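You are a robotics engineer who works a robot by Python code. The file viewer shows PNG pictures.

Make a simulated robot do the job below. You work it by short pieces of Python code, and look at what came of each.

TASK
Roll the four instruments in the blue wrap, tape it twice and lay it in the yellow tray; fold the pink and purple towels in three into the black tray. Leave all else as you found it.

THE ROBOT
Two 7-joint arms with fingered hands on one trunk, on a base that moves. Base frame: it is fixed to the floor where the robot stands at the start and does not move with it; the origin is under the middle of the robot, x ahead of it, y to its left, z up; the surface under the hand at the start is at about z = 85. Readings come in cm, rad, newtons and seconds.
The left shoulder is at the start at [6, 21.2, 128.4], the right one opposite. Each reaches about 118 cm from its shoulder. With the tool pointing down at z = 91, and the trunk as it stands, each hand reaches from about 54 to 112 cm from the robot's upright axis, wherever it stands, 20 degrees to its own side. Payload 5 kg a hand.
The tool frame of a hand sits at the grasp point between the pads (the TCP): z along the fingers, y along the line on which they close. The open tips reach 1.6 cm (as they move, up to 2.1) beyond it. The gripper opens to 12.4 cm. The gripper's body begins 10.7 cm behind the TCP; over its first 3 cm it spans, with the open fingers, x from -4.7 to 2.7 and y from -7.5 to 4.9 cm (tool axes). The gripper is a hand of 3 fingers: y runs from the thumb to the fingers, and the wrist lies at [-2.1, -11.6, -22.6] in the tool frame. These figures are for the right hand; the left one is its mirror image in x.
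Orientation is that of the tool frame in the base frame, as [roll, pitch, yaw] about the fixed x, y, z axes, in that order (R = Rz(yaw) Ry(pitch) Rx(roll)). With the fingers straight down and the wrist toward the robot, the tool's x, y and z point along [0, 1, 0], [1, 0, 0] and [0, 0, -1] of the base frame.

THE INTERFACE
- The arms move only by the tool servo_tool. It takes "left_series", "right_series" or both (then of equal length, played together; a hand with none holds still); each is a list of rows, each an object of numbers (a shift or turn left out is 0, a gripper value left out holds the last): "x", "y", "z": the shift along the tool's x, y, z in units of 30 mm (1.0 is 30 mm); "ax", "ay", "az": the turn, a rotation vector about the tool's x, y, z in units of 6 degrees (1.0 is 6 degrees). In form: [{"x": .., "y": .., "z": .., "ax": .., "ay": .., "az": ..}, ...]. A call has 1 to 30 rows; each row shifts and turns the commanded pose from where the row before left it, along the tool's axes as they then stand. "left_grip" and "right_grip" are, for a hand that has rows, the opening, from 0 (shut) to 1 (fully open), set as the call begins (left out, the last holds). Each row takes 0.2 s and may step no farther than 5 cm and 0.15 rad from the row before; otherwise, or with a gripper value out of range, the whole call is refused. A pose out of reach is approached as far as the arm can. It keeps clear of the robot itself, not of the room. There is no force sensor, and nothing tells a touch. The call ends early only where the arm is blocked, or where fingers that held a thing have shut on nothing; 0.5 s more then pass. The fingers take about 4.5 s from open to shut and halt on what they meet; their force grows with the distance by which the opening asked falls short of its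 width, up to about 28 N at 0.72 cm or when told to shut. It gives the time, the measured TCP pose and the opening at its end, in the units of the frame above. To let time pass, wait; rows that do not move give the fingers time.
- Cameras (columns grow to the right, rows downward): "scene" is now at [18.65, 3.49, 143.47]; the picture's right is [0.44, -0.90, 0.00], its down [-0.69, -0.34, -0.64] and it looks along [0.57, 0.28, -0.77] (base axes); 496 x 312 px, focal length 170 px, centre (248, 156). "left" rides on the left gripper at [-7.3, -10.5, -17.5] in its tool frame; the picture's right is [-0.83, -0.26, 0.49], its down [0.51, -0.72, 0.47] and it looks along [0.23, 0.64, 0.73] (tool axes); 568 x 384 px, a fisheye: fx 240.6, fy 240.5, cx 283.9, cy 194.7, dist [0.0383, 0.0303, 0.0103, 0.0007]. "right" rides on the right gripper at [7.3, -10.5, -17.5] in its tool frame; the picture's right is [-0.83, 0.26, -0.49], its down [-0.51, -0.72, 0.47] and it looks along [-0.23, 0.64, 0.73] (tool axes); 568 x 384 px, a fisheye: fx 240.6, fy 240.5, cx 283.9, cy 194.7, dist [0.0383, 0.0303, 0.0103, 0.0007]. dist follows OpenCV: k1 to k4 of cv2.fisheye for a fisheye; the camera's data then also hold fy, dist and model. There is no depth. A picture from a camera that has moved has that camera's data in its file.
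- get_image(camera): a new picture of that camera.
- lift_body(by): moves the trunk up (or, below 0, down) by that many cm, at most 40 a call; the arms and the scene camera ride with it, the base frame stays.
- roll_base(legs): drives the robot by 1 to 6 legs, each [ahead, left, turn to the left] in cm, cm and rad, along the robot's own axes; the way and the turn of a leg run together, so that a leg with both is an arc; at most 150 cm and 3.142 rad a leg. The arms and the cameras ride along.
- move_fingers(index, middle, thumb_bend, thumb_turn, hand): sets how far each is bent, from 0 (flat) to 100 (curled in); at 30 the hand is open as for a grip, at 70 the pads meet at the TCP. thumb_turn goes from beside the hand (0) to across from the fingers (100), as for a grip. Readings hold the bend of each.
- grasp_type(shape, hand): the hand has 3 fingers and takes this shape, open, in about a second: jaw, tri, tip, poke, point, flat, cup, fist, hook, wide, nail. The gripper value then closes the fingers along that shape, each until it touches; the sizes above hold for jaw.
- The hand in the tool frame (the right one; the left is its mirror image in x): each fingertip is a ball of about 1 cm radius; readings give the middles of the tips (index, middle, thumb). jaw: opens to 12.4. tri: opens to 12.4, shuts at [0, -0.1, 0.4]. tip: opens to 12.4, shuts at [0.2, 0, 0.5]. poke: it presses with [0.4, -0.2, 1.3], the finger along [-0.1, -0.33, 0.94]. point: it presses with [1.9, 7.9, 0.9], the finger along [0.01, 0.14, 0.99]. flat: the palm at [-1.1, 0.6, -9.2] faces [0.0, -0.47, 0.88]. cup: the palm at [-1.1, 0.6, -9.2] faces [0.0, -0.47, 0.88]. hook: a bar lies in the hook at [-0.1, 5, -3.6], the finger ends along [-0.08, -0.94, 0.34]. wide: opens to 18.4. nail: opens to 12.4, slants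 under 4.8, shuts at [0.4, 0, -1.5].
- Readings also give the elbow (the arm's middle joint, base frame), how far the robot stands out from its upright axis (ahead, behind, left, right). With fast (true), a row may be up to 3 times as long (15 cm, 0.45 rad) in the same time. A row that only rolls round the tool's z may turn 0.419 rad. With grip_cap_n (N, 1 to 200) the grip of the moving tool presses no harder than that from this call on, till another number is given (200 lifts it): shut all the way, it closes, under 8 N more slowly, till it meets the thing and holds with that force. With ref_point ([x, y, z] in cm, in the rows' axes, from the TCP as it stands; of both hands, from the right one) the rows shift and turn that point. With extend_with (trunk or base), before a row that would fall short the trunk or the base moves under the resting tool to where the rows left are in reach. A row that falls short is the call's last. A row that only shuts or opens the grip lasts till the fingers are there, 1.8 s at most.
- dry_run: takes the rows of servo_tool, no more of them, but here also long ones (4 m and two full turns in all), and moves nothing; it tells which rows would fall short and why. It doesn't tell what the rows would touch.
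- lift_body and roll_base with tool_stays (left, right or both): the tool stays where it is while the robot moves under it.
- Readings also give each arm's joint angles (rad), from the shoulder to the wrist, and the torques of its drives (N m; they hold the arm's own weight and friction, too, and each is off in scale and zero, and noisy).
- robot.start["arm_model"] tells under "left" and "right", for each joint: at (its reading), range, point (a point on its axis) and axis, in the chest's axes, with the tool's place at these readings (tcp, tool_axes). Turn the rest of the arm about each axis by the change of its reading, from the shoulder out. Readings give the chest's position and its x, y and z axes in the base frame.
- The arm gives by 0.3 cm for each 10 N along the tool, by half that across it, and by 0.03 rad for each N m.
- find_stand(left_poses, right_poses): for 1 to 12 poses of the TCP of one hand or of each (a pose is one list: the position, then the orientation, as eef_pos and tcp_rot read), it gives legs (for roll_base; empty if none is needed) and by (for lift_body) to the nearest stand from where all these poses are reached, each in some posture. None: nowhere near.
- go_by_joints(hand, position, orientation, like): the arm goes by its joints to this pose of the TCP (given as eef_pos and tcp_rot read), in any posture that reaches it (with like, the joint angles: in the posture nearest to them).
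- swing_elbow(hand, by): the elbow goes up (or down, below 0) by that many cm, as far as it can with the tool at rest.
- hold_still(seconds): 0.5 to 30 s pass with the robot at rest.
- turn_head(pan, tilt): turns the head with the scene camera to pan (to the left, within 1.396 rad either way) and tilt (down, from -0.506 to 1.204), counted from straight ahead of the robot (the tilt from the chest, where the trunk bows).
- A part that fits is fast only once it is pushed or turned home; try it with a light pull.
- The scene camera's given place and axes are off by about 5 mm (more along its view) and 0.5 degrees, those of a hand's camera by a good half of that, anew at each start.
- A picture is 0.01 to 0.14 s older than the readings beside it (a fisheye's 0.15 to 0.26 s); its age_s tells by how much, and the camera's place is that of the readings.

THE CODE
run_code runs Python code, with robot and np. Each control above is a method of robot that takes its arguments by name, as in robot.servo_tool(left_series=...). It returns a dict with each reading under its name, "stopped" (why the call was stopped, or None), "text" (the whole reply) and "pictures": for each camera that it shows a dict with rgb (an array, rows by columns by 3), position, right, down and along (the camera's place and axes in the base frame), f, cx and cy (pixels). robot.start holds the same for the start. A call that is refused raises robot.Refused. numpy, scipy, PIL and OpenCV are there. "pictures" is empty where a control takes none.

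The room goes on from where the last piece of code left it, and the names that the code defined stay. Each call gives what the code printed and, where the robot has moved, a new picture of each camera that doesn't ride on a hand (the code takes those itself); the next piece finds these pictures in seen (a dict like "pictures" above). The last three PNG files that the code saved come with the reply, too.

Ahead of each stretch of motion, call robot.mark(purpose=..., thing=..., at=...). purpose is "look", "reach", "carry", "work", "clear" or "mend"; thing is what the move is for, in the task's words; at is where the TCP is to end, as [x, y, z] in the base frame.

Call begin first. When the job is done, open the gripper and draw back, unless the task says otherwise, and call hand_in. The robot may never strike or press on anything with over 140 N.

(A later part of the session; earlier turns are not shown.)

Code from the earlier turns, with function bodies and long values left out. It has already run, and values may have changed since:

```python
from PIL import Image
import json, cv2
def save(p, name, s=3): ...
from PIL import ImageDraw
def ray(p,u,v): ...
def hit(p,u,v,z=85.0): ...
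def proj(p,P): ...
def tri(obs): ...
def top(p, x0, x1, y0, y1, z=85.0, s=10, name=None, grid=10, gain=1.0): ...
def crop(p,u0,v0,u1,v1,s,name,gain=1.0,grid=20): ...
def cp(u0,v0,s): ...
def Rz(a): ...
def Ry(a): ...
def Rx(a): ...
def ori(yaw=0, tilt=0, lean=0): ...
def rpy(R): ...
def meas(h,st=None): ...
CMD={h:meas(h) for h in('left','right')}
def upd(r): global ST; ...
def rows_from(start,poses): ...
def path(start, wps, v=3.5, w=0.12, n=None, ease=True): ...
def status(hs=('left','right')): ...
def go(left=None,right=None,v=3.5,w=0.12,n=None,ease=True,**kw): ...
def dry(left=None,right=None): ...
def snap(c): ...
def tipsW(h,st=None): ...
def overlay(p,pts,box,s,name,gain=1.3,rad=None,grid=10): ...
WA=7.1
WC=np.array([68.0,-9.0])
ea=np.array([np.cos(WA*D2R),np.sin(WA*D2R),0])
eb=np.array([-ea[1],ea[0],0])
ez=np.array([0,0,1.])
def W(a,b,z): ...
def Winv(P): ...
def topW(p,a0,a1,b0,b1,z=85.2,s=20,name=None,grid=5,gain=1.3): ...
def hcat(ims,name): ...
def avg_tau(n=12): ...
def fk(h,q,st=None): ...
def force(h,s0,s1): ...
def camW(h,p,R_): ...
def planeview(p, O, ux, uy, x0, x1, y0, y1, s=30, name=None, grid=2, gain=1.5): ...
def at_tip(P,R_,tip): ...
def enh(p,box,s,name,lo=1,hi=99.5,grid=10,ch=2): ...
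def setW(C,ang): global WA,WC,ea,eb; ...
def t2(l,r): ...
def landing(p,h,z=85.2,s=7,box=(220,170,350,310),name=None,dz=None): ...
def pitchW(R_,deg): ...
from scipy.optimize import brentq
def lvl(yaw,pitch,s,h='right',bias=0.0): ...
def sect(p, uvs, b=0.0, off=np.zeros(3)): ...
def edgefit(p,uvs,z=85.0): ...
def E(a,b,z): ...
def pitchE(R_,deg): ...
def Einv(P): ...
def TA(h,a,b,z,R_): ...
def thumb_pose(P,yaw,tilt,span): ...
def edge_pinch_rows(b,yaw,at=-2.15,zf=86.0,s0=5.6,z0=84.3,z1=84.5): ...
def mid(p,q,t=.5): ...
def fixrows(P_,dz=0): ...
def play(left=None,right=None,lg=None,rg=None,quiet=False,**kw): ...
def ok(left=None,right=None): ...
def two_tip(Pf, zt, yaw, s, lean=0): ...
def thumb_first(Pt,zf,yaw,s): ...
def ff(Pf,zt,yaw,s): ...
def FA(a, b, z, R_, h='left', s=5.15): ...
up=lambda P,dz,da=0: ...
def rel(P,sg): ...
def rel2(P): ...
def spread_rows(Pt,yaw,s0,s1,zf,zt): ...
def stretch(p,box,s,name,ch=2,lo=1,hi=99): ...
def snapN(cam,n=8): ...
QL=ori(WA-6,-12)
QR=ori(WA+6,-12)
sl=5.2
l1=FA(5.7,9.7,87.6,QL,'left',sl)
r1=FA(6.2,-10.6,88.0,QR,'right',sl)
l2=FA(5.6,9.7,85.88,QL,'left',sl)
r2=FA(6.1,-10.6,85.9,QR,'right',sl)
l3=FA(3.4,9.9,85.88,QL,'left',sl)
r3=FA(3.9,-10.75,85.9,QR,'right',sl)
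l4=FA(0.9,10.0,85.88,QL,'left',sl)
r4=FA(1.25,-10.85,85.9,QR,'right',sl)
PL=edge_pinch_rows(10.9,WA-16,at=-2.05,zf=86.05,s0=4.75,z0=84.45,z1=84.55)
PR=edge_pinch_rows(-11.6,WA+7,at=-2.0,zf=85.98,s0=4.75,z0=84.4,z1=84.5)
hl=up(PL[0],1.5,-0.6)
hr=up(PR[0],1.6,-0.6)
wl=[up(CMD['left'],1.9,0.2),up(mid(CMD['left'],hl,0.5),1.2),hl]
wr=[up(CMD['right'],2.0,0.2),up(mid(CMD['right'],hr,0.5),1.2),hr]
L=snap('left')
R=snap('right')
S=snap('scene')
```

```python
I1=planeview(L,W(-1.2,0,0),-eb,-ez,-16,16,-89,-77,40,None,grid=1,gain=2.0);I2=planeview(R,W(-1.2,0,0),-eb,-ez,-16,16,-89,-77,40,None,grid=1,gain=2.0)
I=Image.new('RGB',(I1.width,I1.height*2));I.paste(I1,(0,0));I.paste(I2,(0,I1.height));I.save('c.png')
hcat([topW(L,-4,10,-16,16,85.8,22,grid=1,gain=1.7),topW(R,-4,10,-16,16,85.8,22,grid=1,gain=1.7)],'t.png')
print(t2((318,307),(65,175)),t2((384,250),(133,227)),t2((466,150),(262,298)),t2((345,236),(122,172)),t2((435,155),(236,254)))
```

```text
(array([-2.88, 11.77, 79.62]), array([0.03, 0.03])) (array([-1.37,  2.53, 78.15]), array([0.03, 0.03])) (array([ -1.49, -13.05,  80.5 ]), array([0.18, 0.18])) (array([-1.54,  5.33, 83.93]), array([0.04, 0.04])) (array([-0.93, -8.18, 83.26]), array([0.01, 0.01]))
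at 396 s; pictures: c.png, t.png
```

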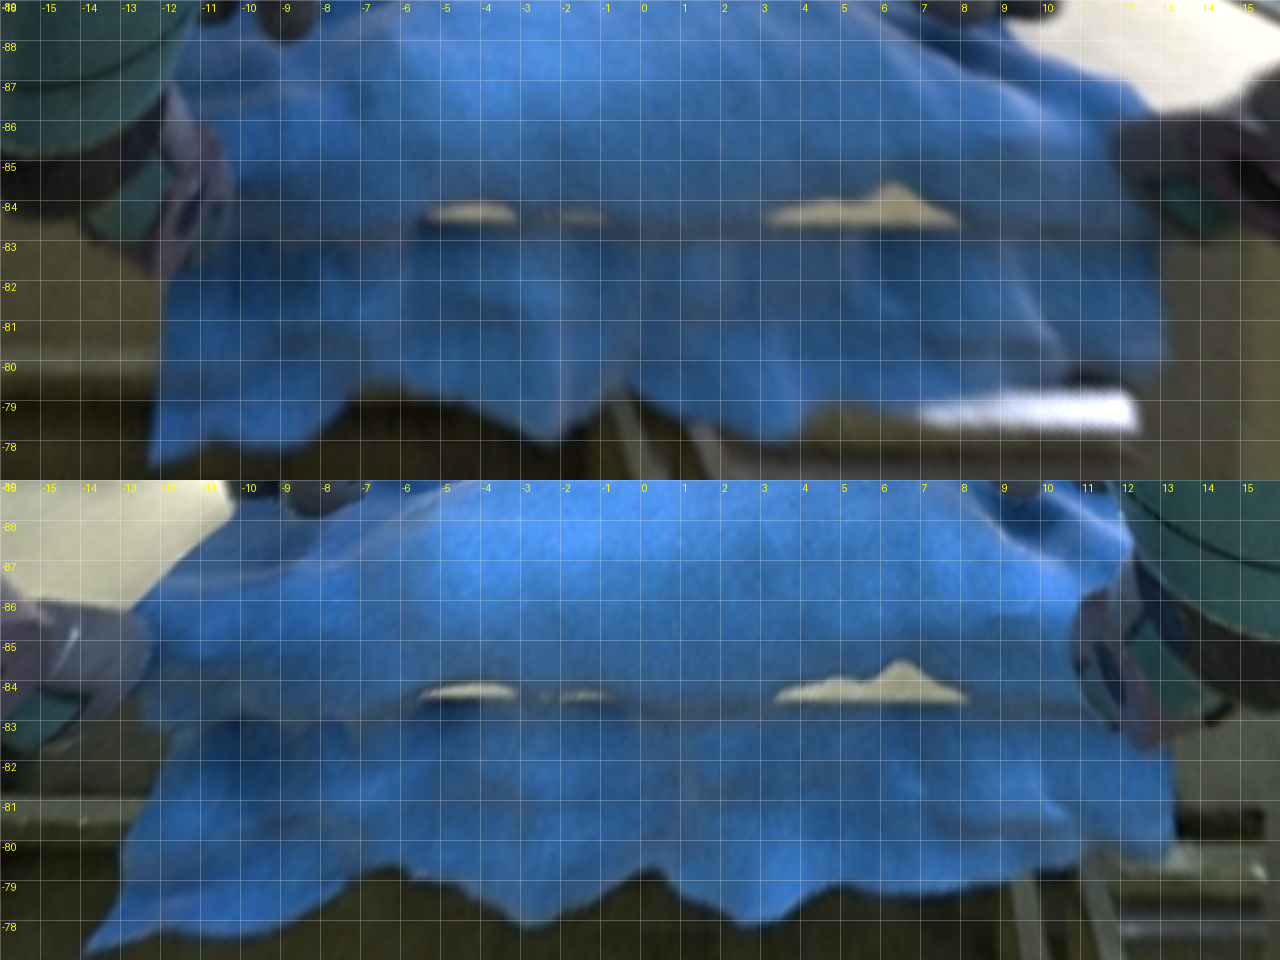

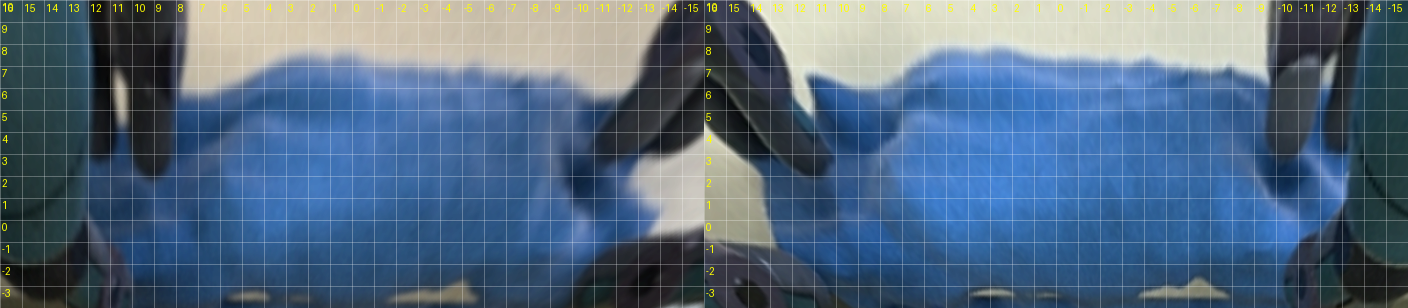

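```python
def sand(b,yaw,at,dz=0):
    out=[]
    for s,zt,zf in [(4.8,83.75,85.88),(4.3,83.85,85.86),(3.75,84.05,85.86),(3.2,84.3,85.86),(2.65,84.55,85.88),(2.3,84.72,86.0),(2.2,84.85,86.15),(2.2,84.95,86.25)]:
        t=brentq(lambda t:(ori(yaw,t)@np.array([0,s,0.16]))[2]-(zf-zt),0,70)
        out.append(thumb_pose(W(at,b,zt+dz),yaw,t,s))
    return out
PL=sand(10.9,WA-16,-2.0,0.0);PR=sand(-11.8,WA+7,-2.05,0.0)
wl=[up(PL[0],0.7,-0.3),PL[0]];wr=[up(PR[0],0.7,-0.3),PR[0]]
robot.mark(purpose='reach',thing='packet, near side at both ends',at=list(PR[-1][0]))
if ok(wl+PL[1:],wr+PR[1:]):
    go(wl,wr,n=6)
    print([Winv(t).round(2) for t in tipsW('left')],[Winv(t).round(2) for t in tipsW('right')])
    L=snap('left');R=snap('right')
    crop(R,60,70,330,320,4,'r.png',gain=2.2);crop(L,238,70,508,320,4,'l.png',gain=2.2)
```

```text
left t 397.3 pos [49.62  4.19 85.41] err [-0.07 -0.03  0.19] rot err [-0.2 -0.1 -0.1] w 2.6 tips [[-0.78, 2.31, 0.58], [1.54, 2.31, 0.45], [0.01, -2.45, 0.33]] 
   q [1.641, 0.682, -2.162, 2.431, -0.323, -1.67, 1.916] tau [25.02, 4.5, 8.27, 7.42, -0.82, -0.55, 0.24] elbow [42.32, 48.99, 113.8] bend [62.0, 61.0, 62.0, 100.0]
right t 397.3 pos [ 52.9  -17.39  85.44] err [-0.04  0.05  0.22] rot err [ 0.2  0.  -0.1] w 2.76 tips [[0.84, 2.31, 0.54], [-1.61, 2.38, 0.5], [0.0, -2.42, 0.27]] 
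   q [1.642, 1.166, -2.105, 2.409, -0.48, -1.063, 1.824] tau [19.33, 5.23, 10.53, 12.15, -1.11, -0.02, 0.24] elbow [25.91, -63.9, 119.61] bend [62.0, 61.0, 61.0, 100.0]
[array([ 1.85,  8.94, 86.  ]), array([ 2.43, 11.18, 86.11]), array([-2.07, 10.89, 83.95])] [array([  2.07, -10.39,  86.06]), array([  2.41, -12.82,  86.12]), array([ -2.09, -11.74,  84.06])]
at 397 s; pictures: scene, r.png, l.png
```

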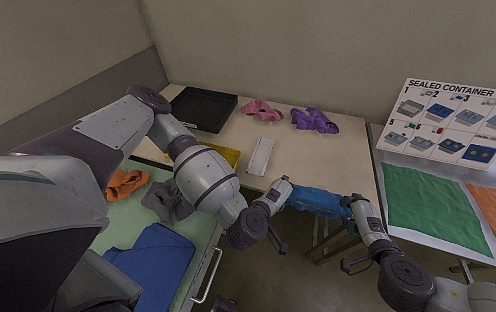

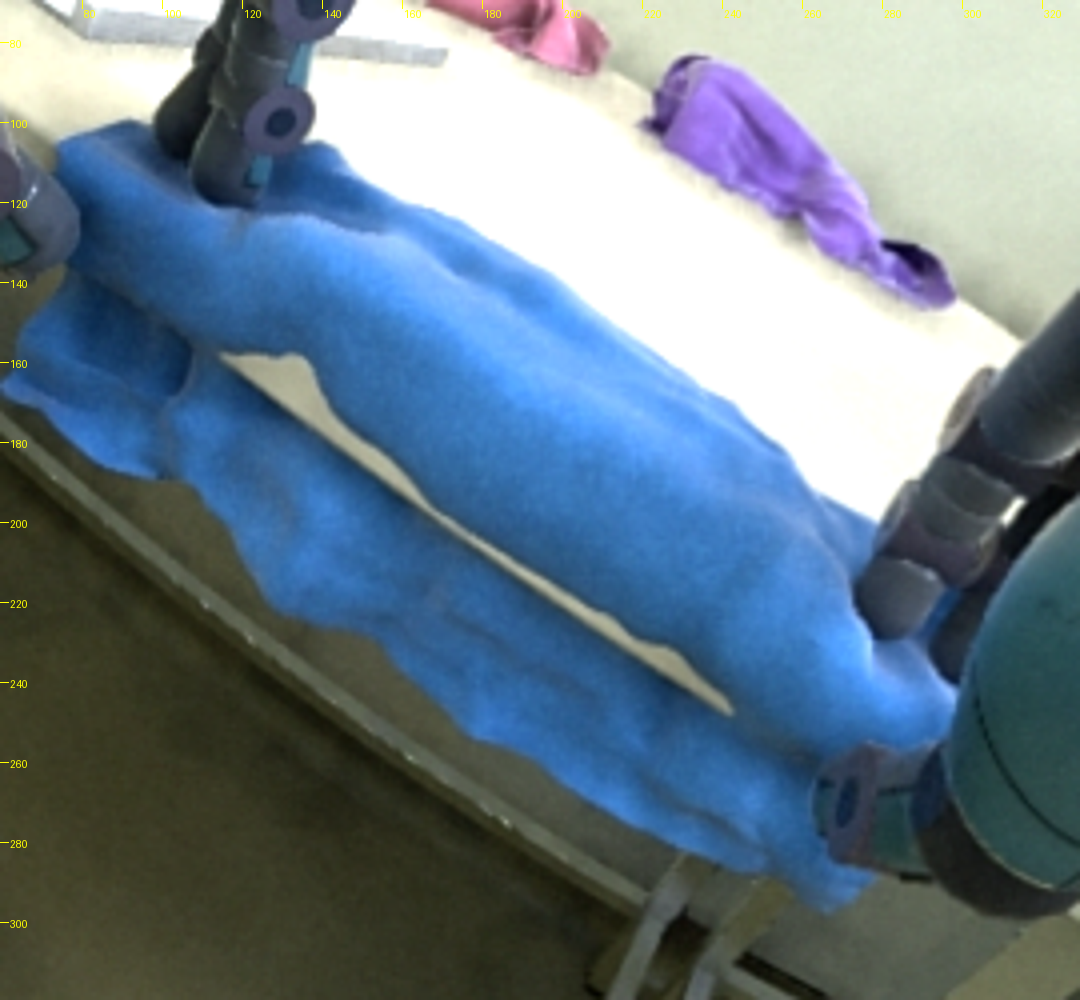

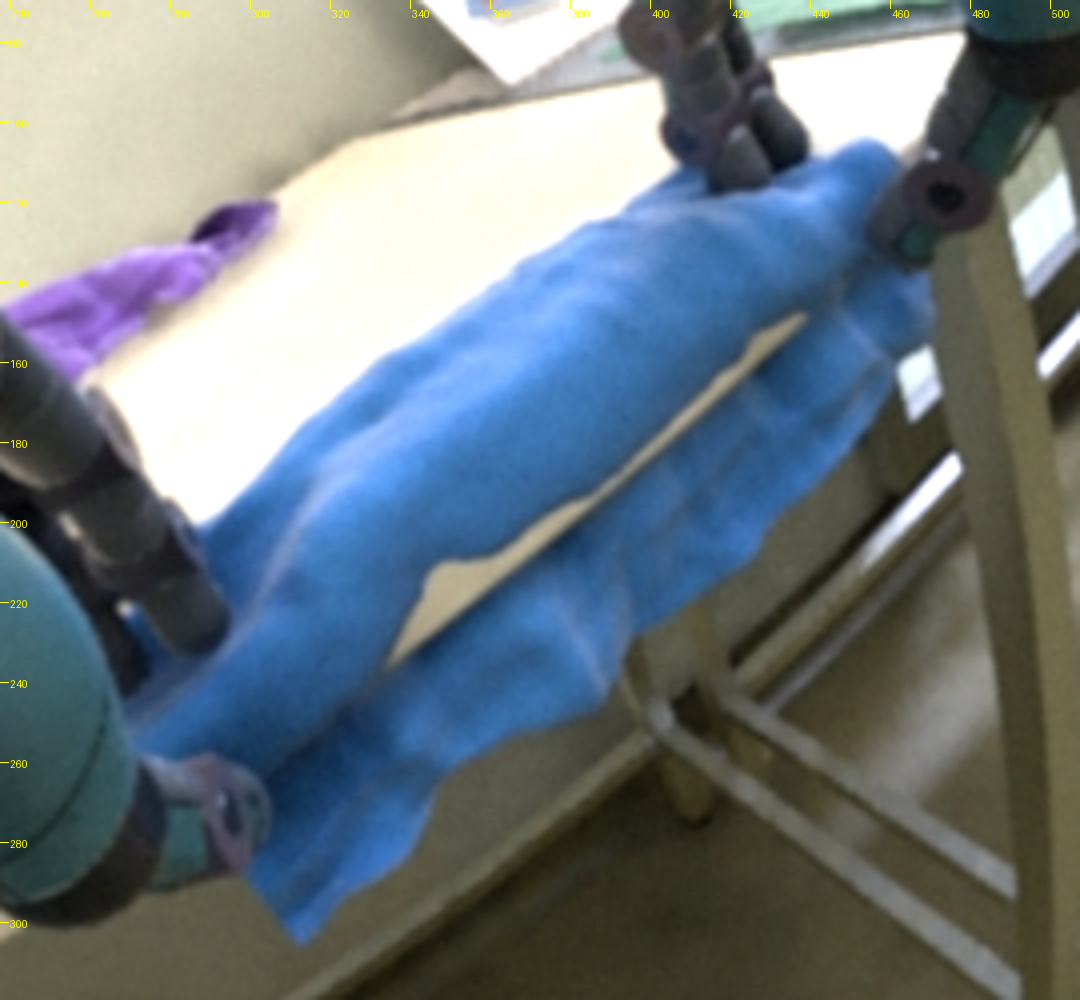

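```python
play(PL[1:],PR[1:],lg=0,rg=0,grip_cap_n=22)
print([Winv(t).round(2) for t in tipsW('left')],[Winv(t).round(2) for t in tipsW('right')])
L=snap('left');R=snap('right');S=snap('scene')
crop(R,60,70,330,320,4,'r.png',gain=2.4);crop(L,238,70,508,320,4,'l.png',gain=2.4);crop(S,265,170,375,235,10,'s.png',gain=1.8,grid=10)
```

```text
left t 399.1 pos [48.36  4.4  85.93] err [ 0.    0.   -0.03] rot err [-0.1  0.3  0. ] w 0.0 tips [[-1.03, 0.85, 0.72], [1.46, 1.63, 0.3], [0.29, -0.53, 0.38]] 
   q [1.421, 0.731, -2.082, 2.414, -0.689, -1.714, 1.803] tau [22.0, 4.65, 9.65, 9.72, -1.62, -0.54, 0.15] elbow [37.2, 50.79, 107.0] bend [69.0, 67.0, 70.0, 100.0]
right t 399.1 pos [ 51.63 -17.83  86.03] err [-0.01 -0.03  0.07] rot err [-0.  -0.1 -0. ] w 0.0 tips [[0.85, 0.74, 0.62], [-1.62, 1.04, 0.49], [0.01, -1.01, 0.5]] 
   q [1.517, 1.185, -2.114, 2.391, -0.85, -1.152, 1.965] tau [19.43, 7.66, 10.92, 13.84, -1.94, -0.56, 0.28] elbow [23.9, -64.31, 117.42] bend [68.0, 70.0, 70.0, 100.0]
[array([-0.58,  9.42, 85.93]), array([ 0.42, 11.73, 86.74]), array([-1.45, 11.04, 85.3 ])] [array([ -0.57, -10.79,  86.04]), array([ -0.12, -13.22,  86.33]), array([ -1.87, -11.79,  85.  ])]
at 400 s; pictures: scene, r.png, l.png, s.png
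```

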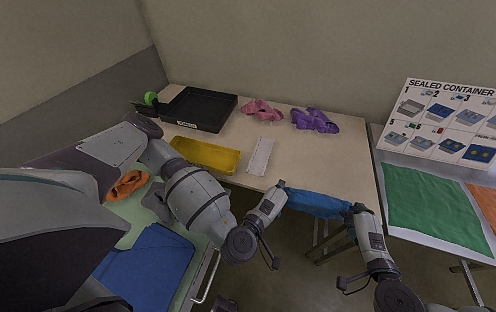

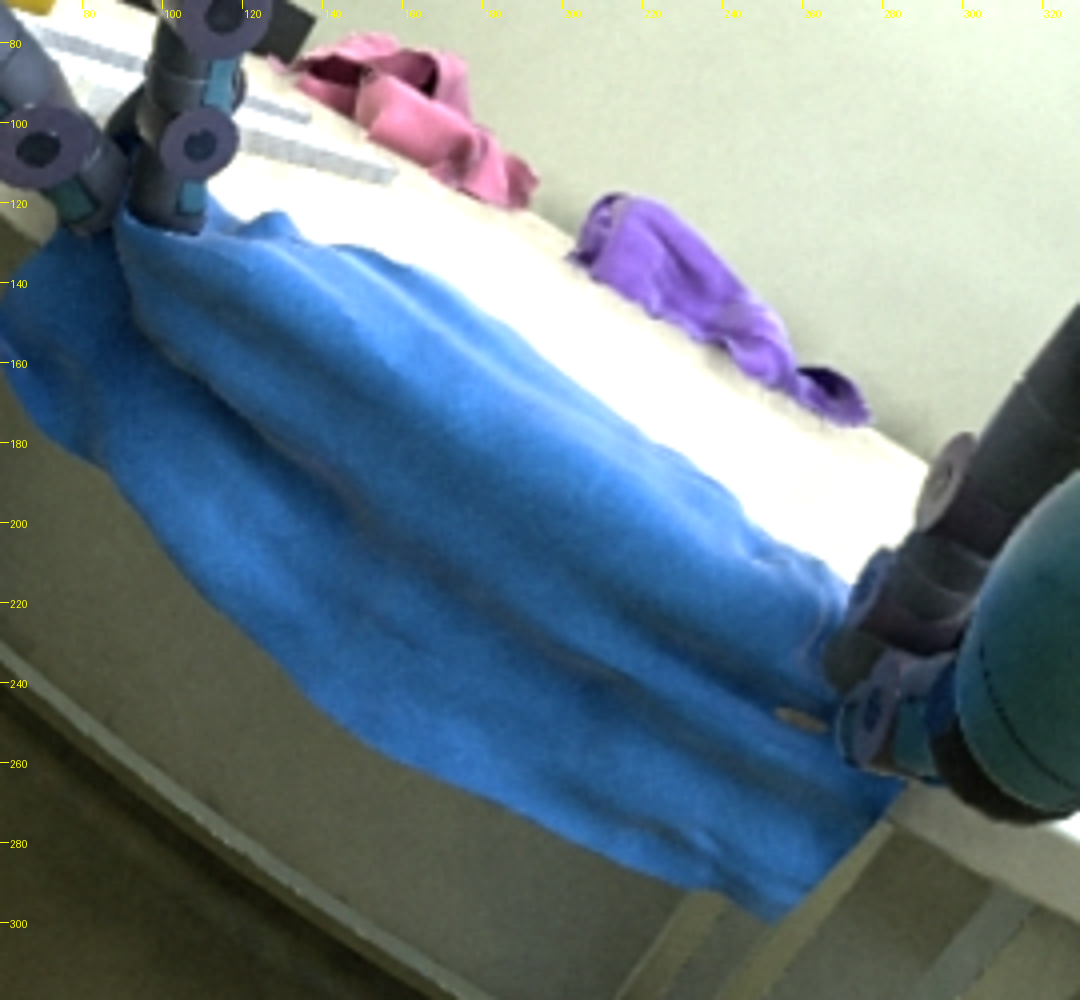

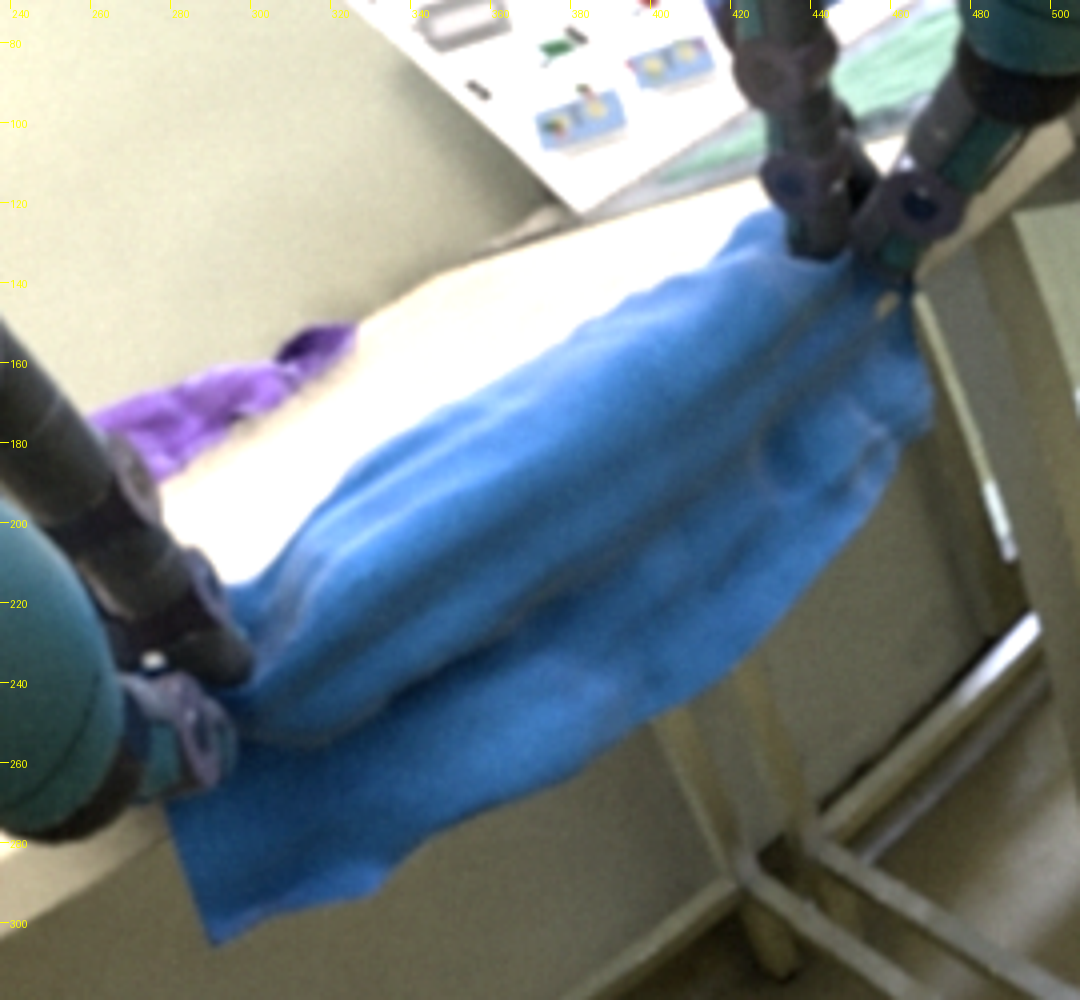

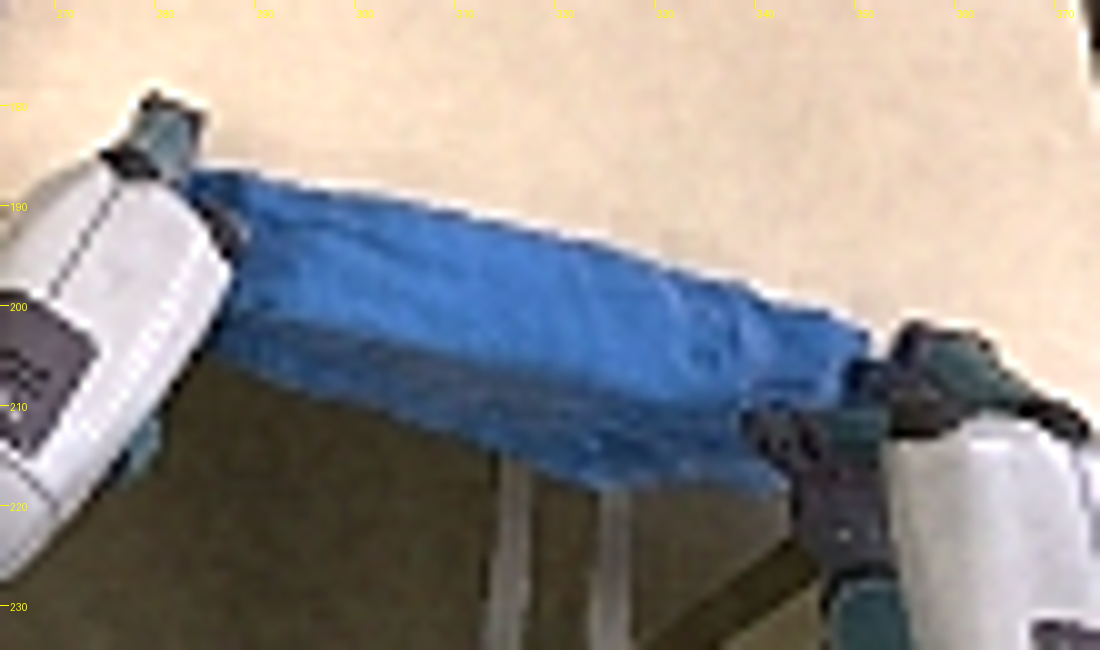

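```python
QL0=CMD['left'][1];QR0=CMD['right'][1]
print(Winv(CMD['left'][0]),Winv(CMD['right'][0]))
wl=[(W(-1.3,10.8,87.2),pitchW(QL0,-4)),(W(0.2,10.95,88.9),pitchW(QL0,-16))]
wr=[(W(-1.35,-11.75,87.2),pitchW(QR0,-4)),(W(0.2,-11.9,88.9),pitchW(QR0,-16))]
robot.mark(purpose='work',thing='packet, roll it over away from me',at=list(wr[-1][0]))
if ok(wl,wr): go(wl,wr,n=10)
L=snap('left');R=snap('right');S=snap('scene')
crop(R,60,70,330,320,4,'r.png',gain=2.2);crop(L,238,70,508,320,4,'l.png',gain=2.2);crop(S,265,170,375,235,10,'s.png',gain=1.8,grid=10)
```

```text
[-1.37401808 10.72050257 85.96040948] [ -1.40364537 -11.72063763  85.96040948]
left t 402.6 pos [49.84  4.78 88.89] err [-0.04 -0.08 -0.01] rot err [0.1 0.  0.3] w 0.0 tips [[-1.07, 0.84, 0.57], [1.47, 1.62, 0.21], [0.41, -0.29, 0.2]] 
   q [1.527, 0.808, -1.92, 2.503, -0.234, -1.574, 1.794] tau [25.71, 6.69, 10.76, 8.96, -1.67, -0.58, 0.15] elbow [37.51, 53.41, 111.9] bend [69.0, 68.0, 70.0, 100.0]
right t 402.6 pos [ 53.26 -17.71  88.91] err [0.   0.03 0.01] rot err [ 0.1 -0.2  0.1] w 0.0 tips [[1.28, -0.04, 0.35], [-1.62, 0.82, 0.44], [-0.21, -0.38, 0.29]] 
   q [1.735, 1.216, -2.07, 2.463, -0.278, -1.002, 1.738] tau [21.04, 4.18, 12.77, 11.55, -2.09, -0.4, 0.32] elbow [24.61, -64.99, 122.1] bend [71.0, 70.0, 70.0, 100.0]
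at 404 s; pictures: scene, r.png, l.png, s.png
```

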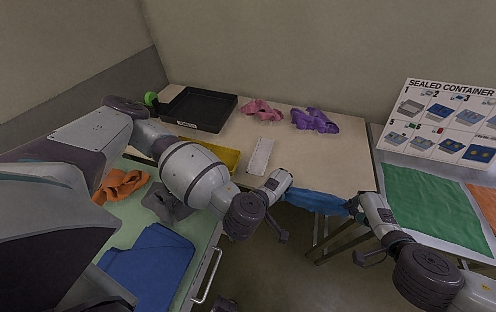

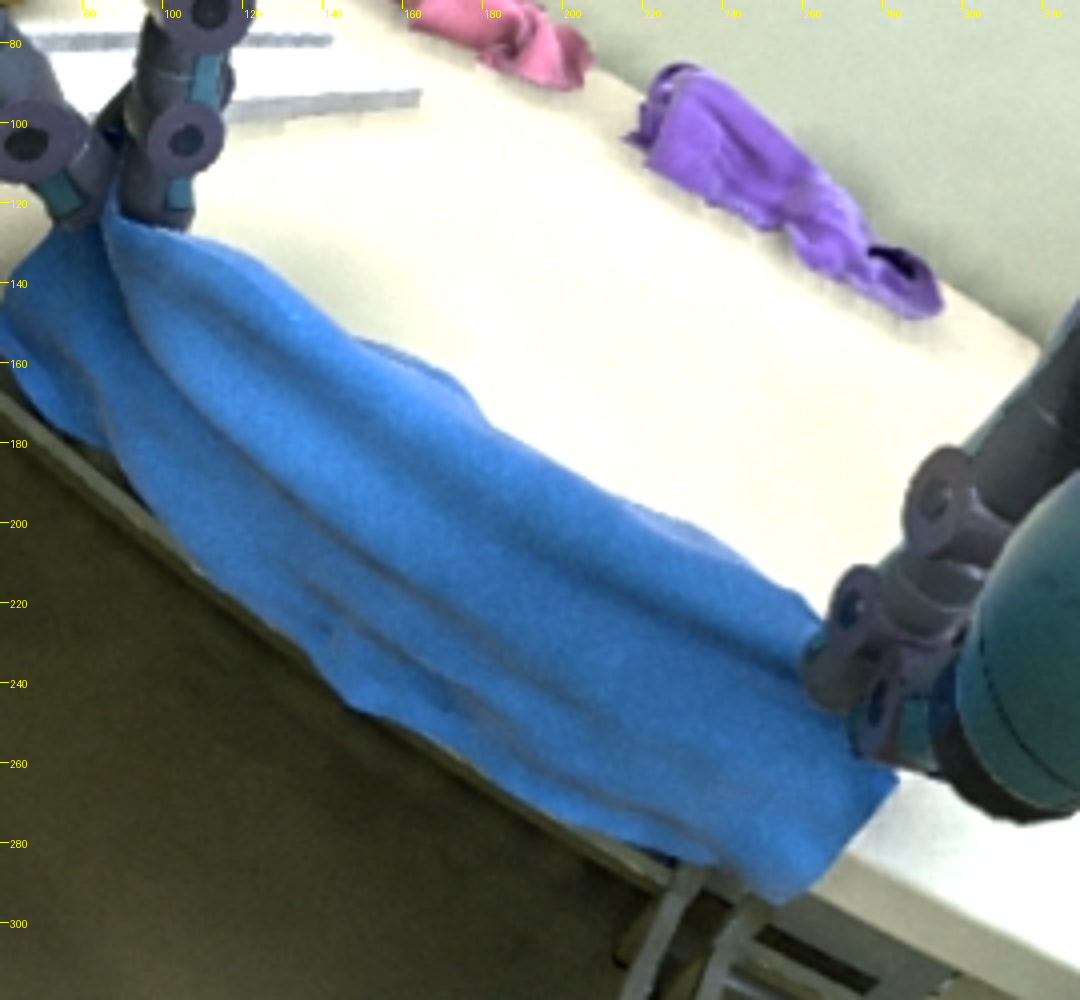

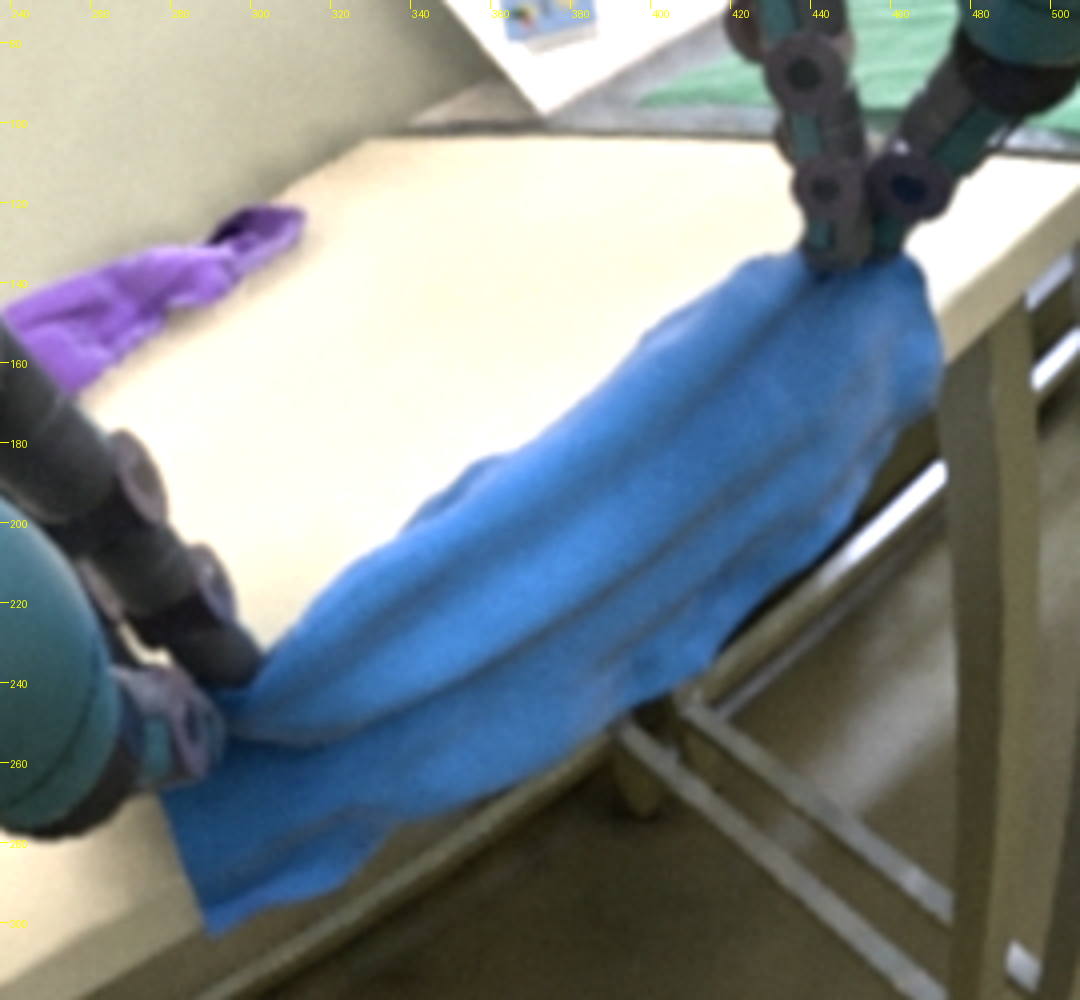

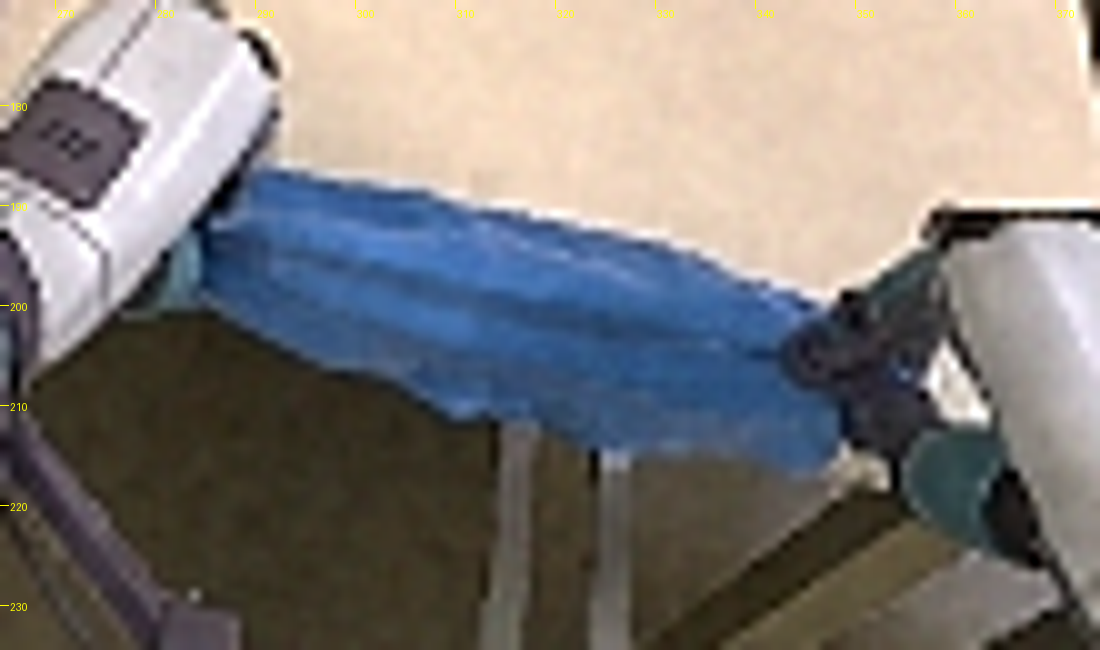

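```python
wl=[(W(1.8,11.1,89.8),pitchW(QL0,-27)),(W(3.6,11.15,90.2),pitchW(QL0,-38))]
wr=[(W(1.8,-12.05,89.8),pitchW(QR0,-27)),(W(3.6,-12.1,90.2),pitchW(QR0,-38))]
robot.mark(purpose='work',thing='packet, roll it over away from me',at=list(wr[-1][0]))
if ok(wl,wr): go(wl,wr,n=9)
L=snap('left');R=snap('right');S=snap('scene')
crop(R,60,70,330,320,4,'r.png',gain=2.2);crop(L,238,70,508,320,4,'l.png',gain=2.2);crop(S,265,160,375,225,10,'s.png',gain=1.8,grid=10)
```

```text
left t 406.3 pos [53.19  5.53 90.27] err [-0.02 -0.03  0.07] rot err [-0.4  0.   0.3] w 0.0 tips [[-1.07, 0.84, 0.57], [1.47, 1.62, 0.21], [0.41, -0.29, 0.2]] 
   q [1.693, 0.885, -1.765, 2.412, 0.421, -1.292, 1.726] tau [28.63, 6.16, 15.07, 5.58, -1.25, -0.58, 0.11] elbow [37.6, 55.92, 118.68] bend [69.0, 68.0, 70.0, 100.0]
right t 406.3 pos [ 56.67 -17.31  90.31] err [0.02 0.12 0.11] rot err [0.2 0.2 0.1] w 0.0 tips [[1.28, -0.04, 0.35], [-1.62, 0.82, 0.44], [-0.21, -0.38, 0.29]] 
   q [2.03, 1.107, -2.08, 2.335, 0.553, -0.908, 1.417] tau [29.09, -0.88, 14.58, 2.66, -1.85, -0.28, 0.12] elbow [30.28, -62.5, 128.1] bend [70.0, 70.0, 70.0, 100.0]
at 406 s; pictures: scene, r.png, l.png, s.png
```

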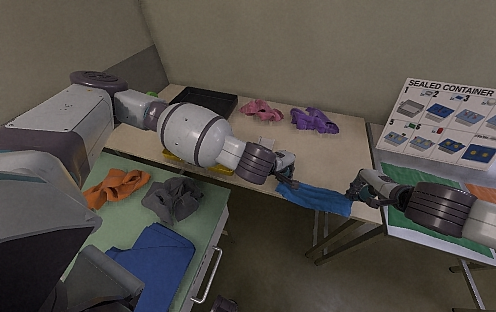

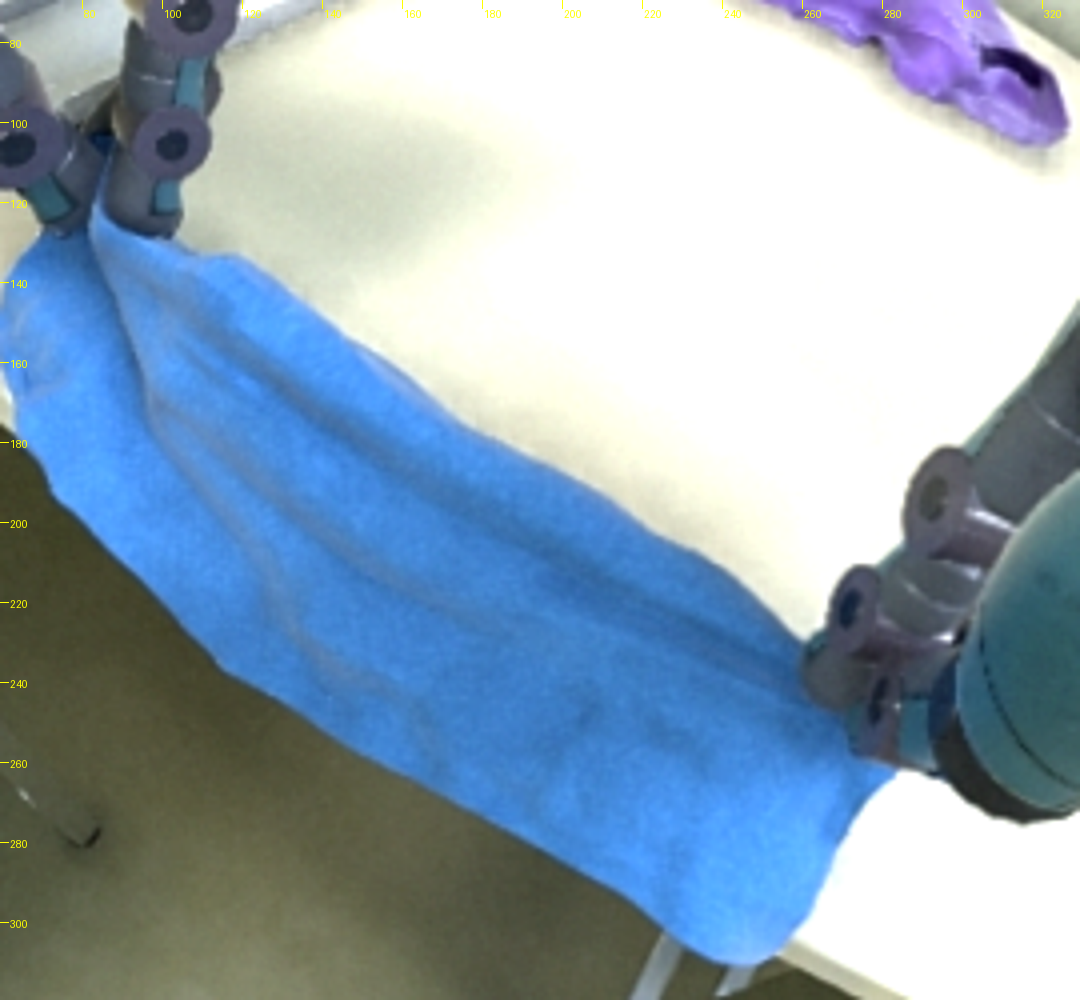

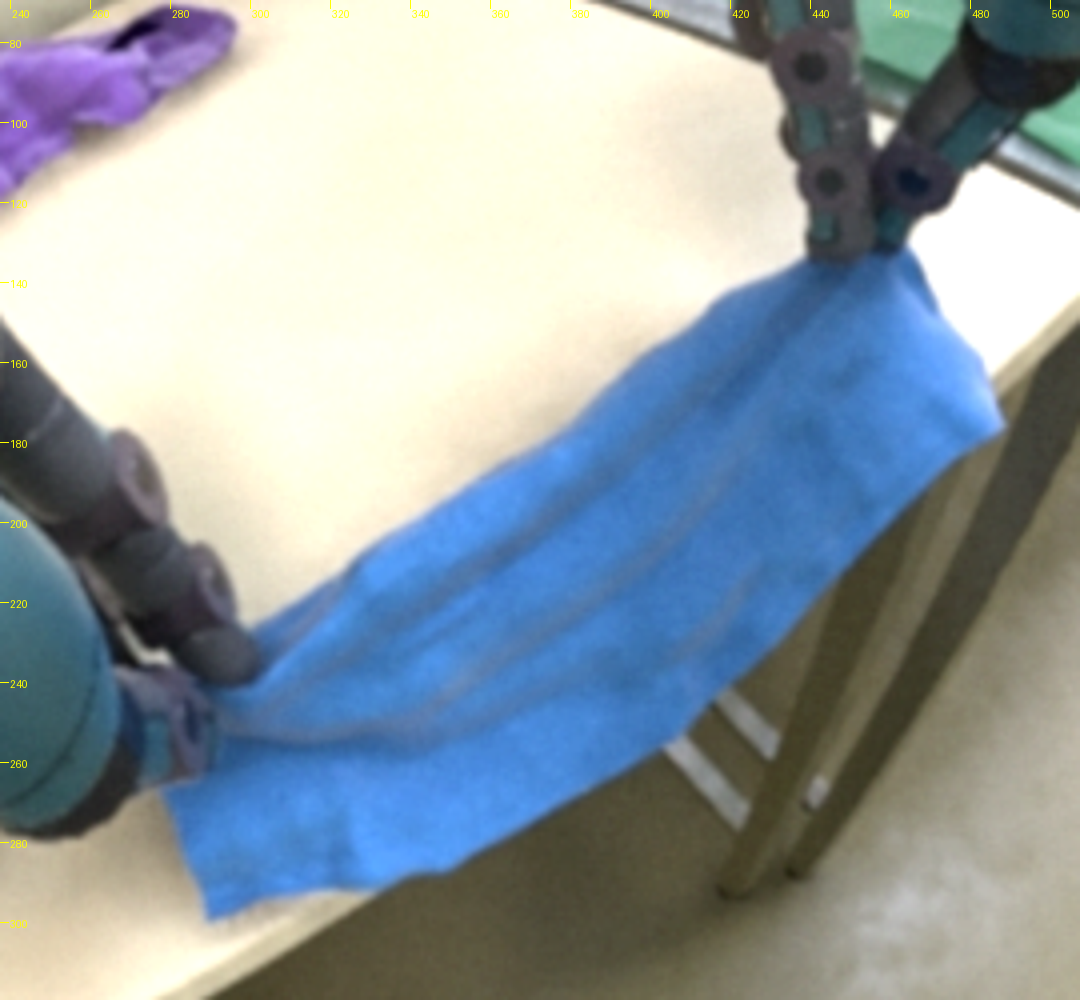

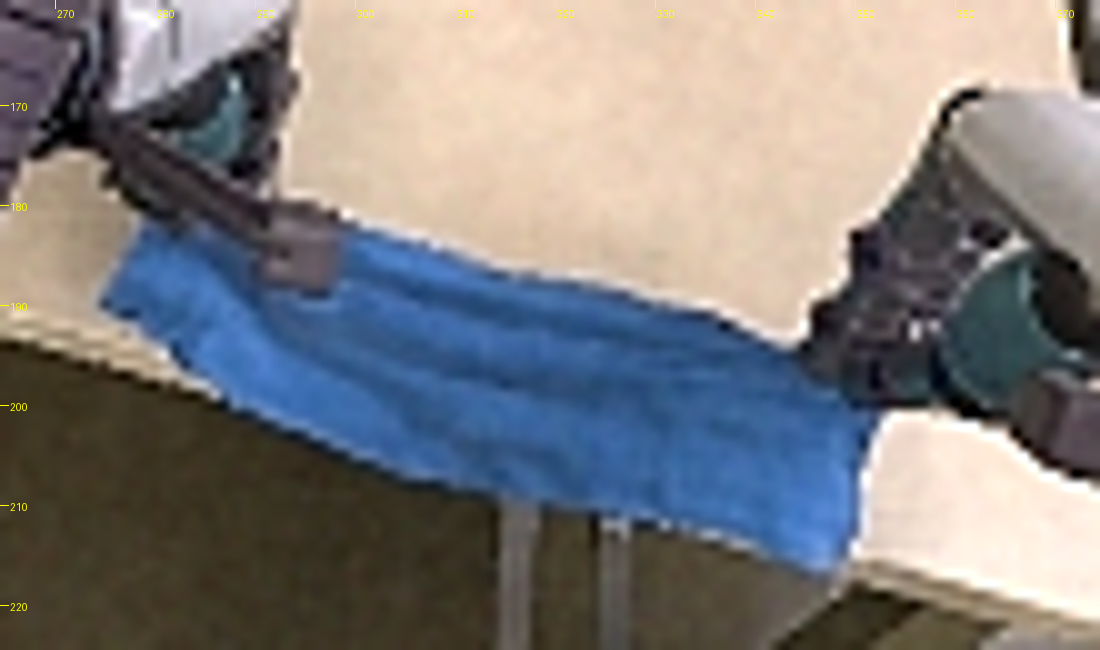

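```python
def sect(p,pts,b):
    # intersect the image polyline pts with the plane b=const via rays: returns ray (origin,dir) crossing plane at about z 87
    out=[]
    for u,v in pts:
        o=Winv(p['position']);d=Winv(p['position']+ray(p,u,v))-o;out.append((o,d))
    return out
def mask(p):
    im=p['rgb'].astype(float);return (im[...,2]>1.45*im[...,0])&(im[...,2]>1.15*im[...,1])&(im[...,2]>25)
def carve(ps,b,a0=-4,a1=14,z0=82,z1=93,s=22):
    A,Z=np.meshgrid(a0+(np.arange(int((a1-a0)*s))+.5)/s,z1-(np.arange(int((z1-z0)*s))+.5)/s)
    P=np.r_[WC,0]+A[...,None]*ea+b*eb+Z[...,None]*ez
    out=np.zeros(A.shape+(3,),np.uint8)
    for i,p in enumerate(ps):
        uv=proj(p,P).astype(np.float32);out[...,i%3]=np.maximum(out[...,i%3],(cv2.remap(mask(p).astype(np.float32),uv[...,0],uv[...,1],cv2.INTER_LINEAR)*200).astype(np.uint8))
    I=Image.fromarray(out);D=ImageDraw.Draw(I,'RGBA')
    for a in range(int(a0),int(a1)+1):D.line([((a-a0)*s,0),((a-a0)*s,I.height)],fill=(128,128,128,90));D.text(((a-a0)*s+1,1),str(a),fill=(255,255,0))
    for z in range(int(z0),int(z1)+1):D.line([(0,(z1-z)*s),(I.width,(z1-z)*s)],fill=(128,128,128,200 if z==85 else 90));D.text((1,(z1-z)*s+1),str(z),fill=(255,255,0))
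    D.text((I.width-50,20),'b=%g'%b,fill=(255,255,255))
    return I
hcat([carve([L,R,S],b) for b in (5,0,-6)],'c.png')
for l,r in [((378,177),(180,178)),((327,207),(120,133)),((420,143),(240,210)),((350,287),(72,193)),((406,255),(114,236)),((488,176),(248,311)),((290,299),(57,150))]:print(t2(l,r))
enh(R,(40,90,300,330),4,'r.png');enh(L,(260,110,510,320),4,'l.png')
```

```text
(array([ 4.33, -0.4 , 89.14]), array([0.05, 0.05]))
(array([ 3.19,  6.08, 91.45]), array([0.08, 0.08]))
(array([ 4.58, -6.87, 89.48]), array([0.06, 0.06]))
(array([-2.07,  8.15, 86.03]), array([0.17, 0.17]))
(array([-2.68,  1.98, 85.46]), array([0.18, 0.18]))
(array([ -1.91, -12.55,  84.82]), array([0.03, 0.03]))
(array([ 0.23, 13.48, 86.29]), array([0.05, 0.05]))
at 406 s; pictures: c.png, r.png, l.png
```

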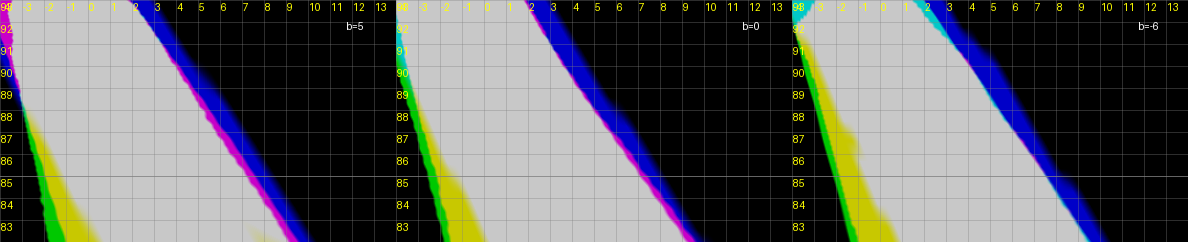

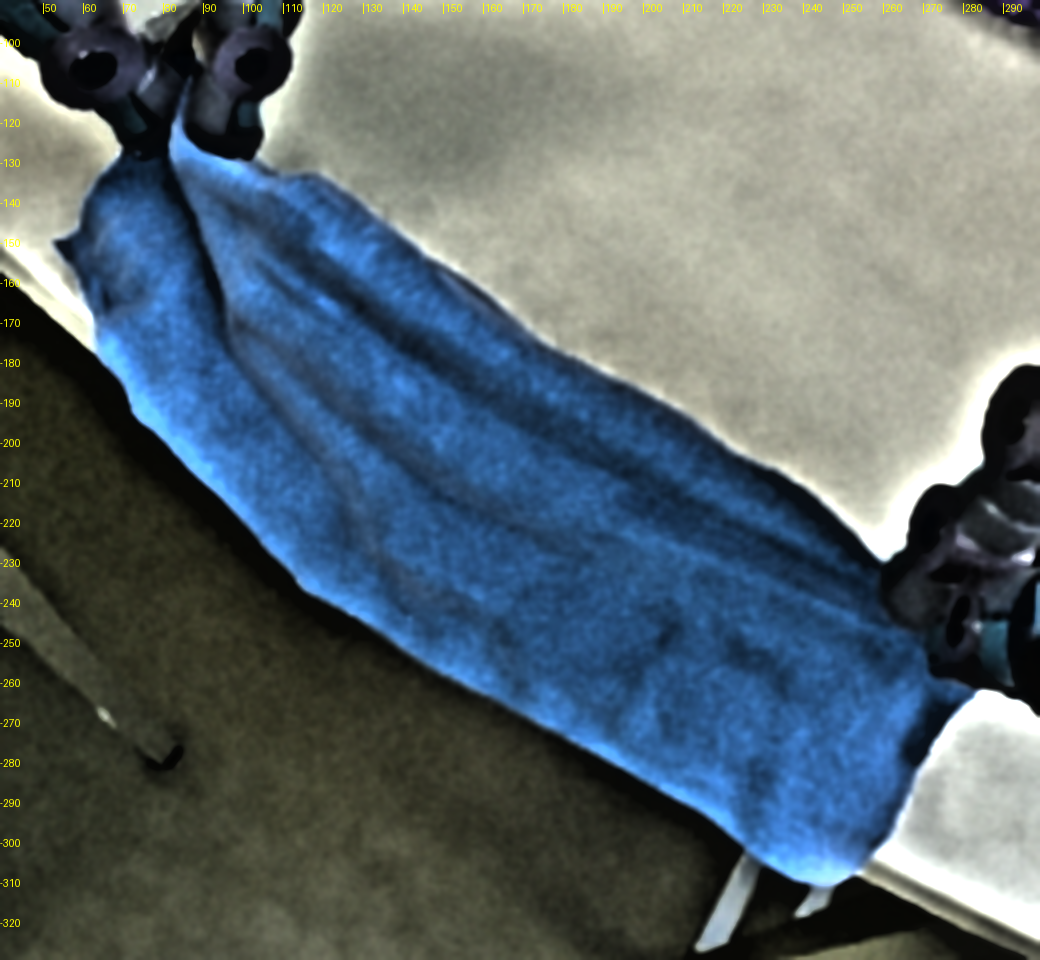

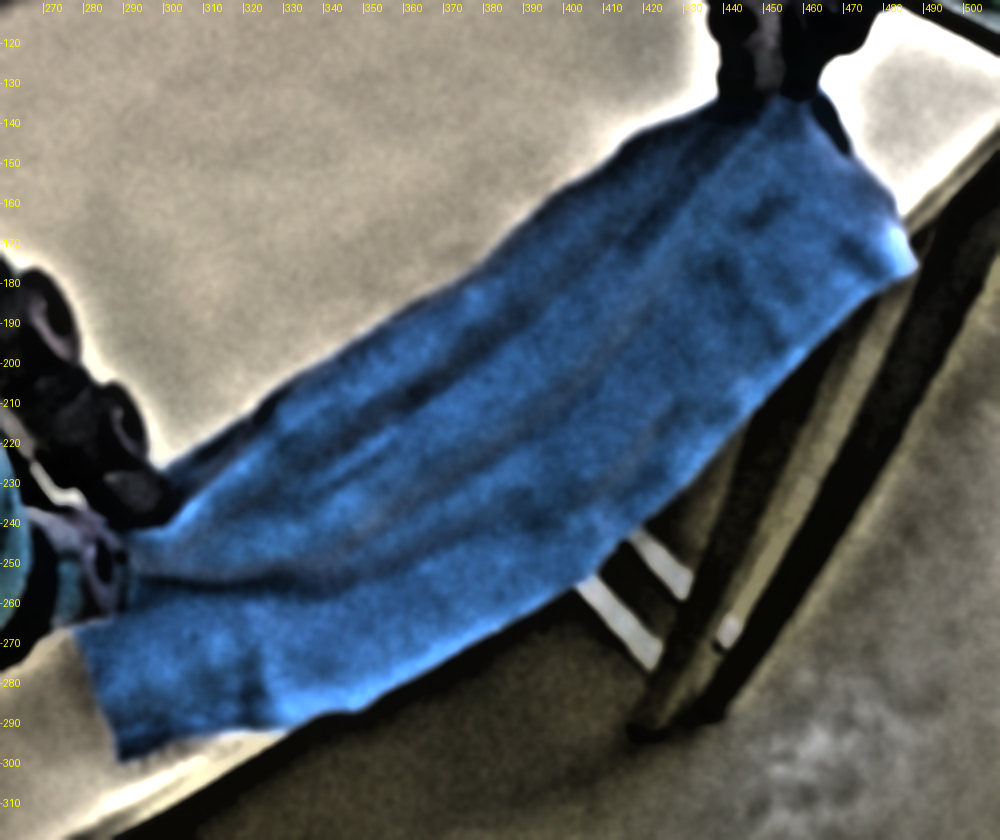

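```python
wl=[(W(5.2,11.2,91.9),pitchW(QL0,-40))];wr=[(W(5.2,-12.15,91.9),pitchW(QR0,-40))]
robot.mark(purpose='work',thing='packet, roll it over away from me',at=list(wr[-1][0]))
if ok(wl,wr): go(wl,wr,n=7)
L=snap('left');R=snap('right');S=snap('scene')
crop(R,40,90,330,330,4,'r.png',gain=1.9);crop(L,238,90,528,330,4,'l.png',gain=1.9);crop(S,265,160,375,225,10,'s.png',gain=1.8,grid=10)
```

```text
left t 408.3 pos [54.79  5.77 91.89] err [ 0.   -0.08 -0.01] rot err [-0.3 -0.1  0. ] w 0.0 tips [[-1.07, 0.84, 0.57], [1.47, 1.62, 0.21], [0.41, -0.29, 0.2]] 
   q [1.731, 0.892, -1.73, 2.382, 0.529, -1.26, 1.676] tau [29.7, 5.15, 14.81, 3.28, -1.25, -0.42, 0.13] elbow [37.7, 56.21, 120.1] bend [69.0, 68.0, 70.0, 100.0]
right t 408.3 pos [ 58.28 -17.07  91.96] err [0.04 0.18 0.06] rot err [0.2 0.2 0.2] w 0.0 tips [[1.28, -0.04, 0.35], [-1.62, 0.82, 0.44], [-0.21, -0.38, 0.29]] 
   q [2.075, 1.082, -2.066, 2.299, 0.681, -0.902, 1.353] tau [32.15, -0.53, 16.08, 1.94, -1.54, -0.2, 0.13] elbow [31.28, -61.91, 129.3] bend [70.0, 70.0, 70.0, 100.0]
at 408 s; pictures: scene, r.png, l.png, s.png
```

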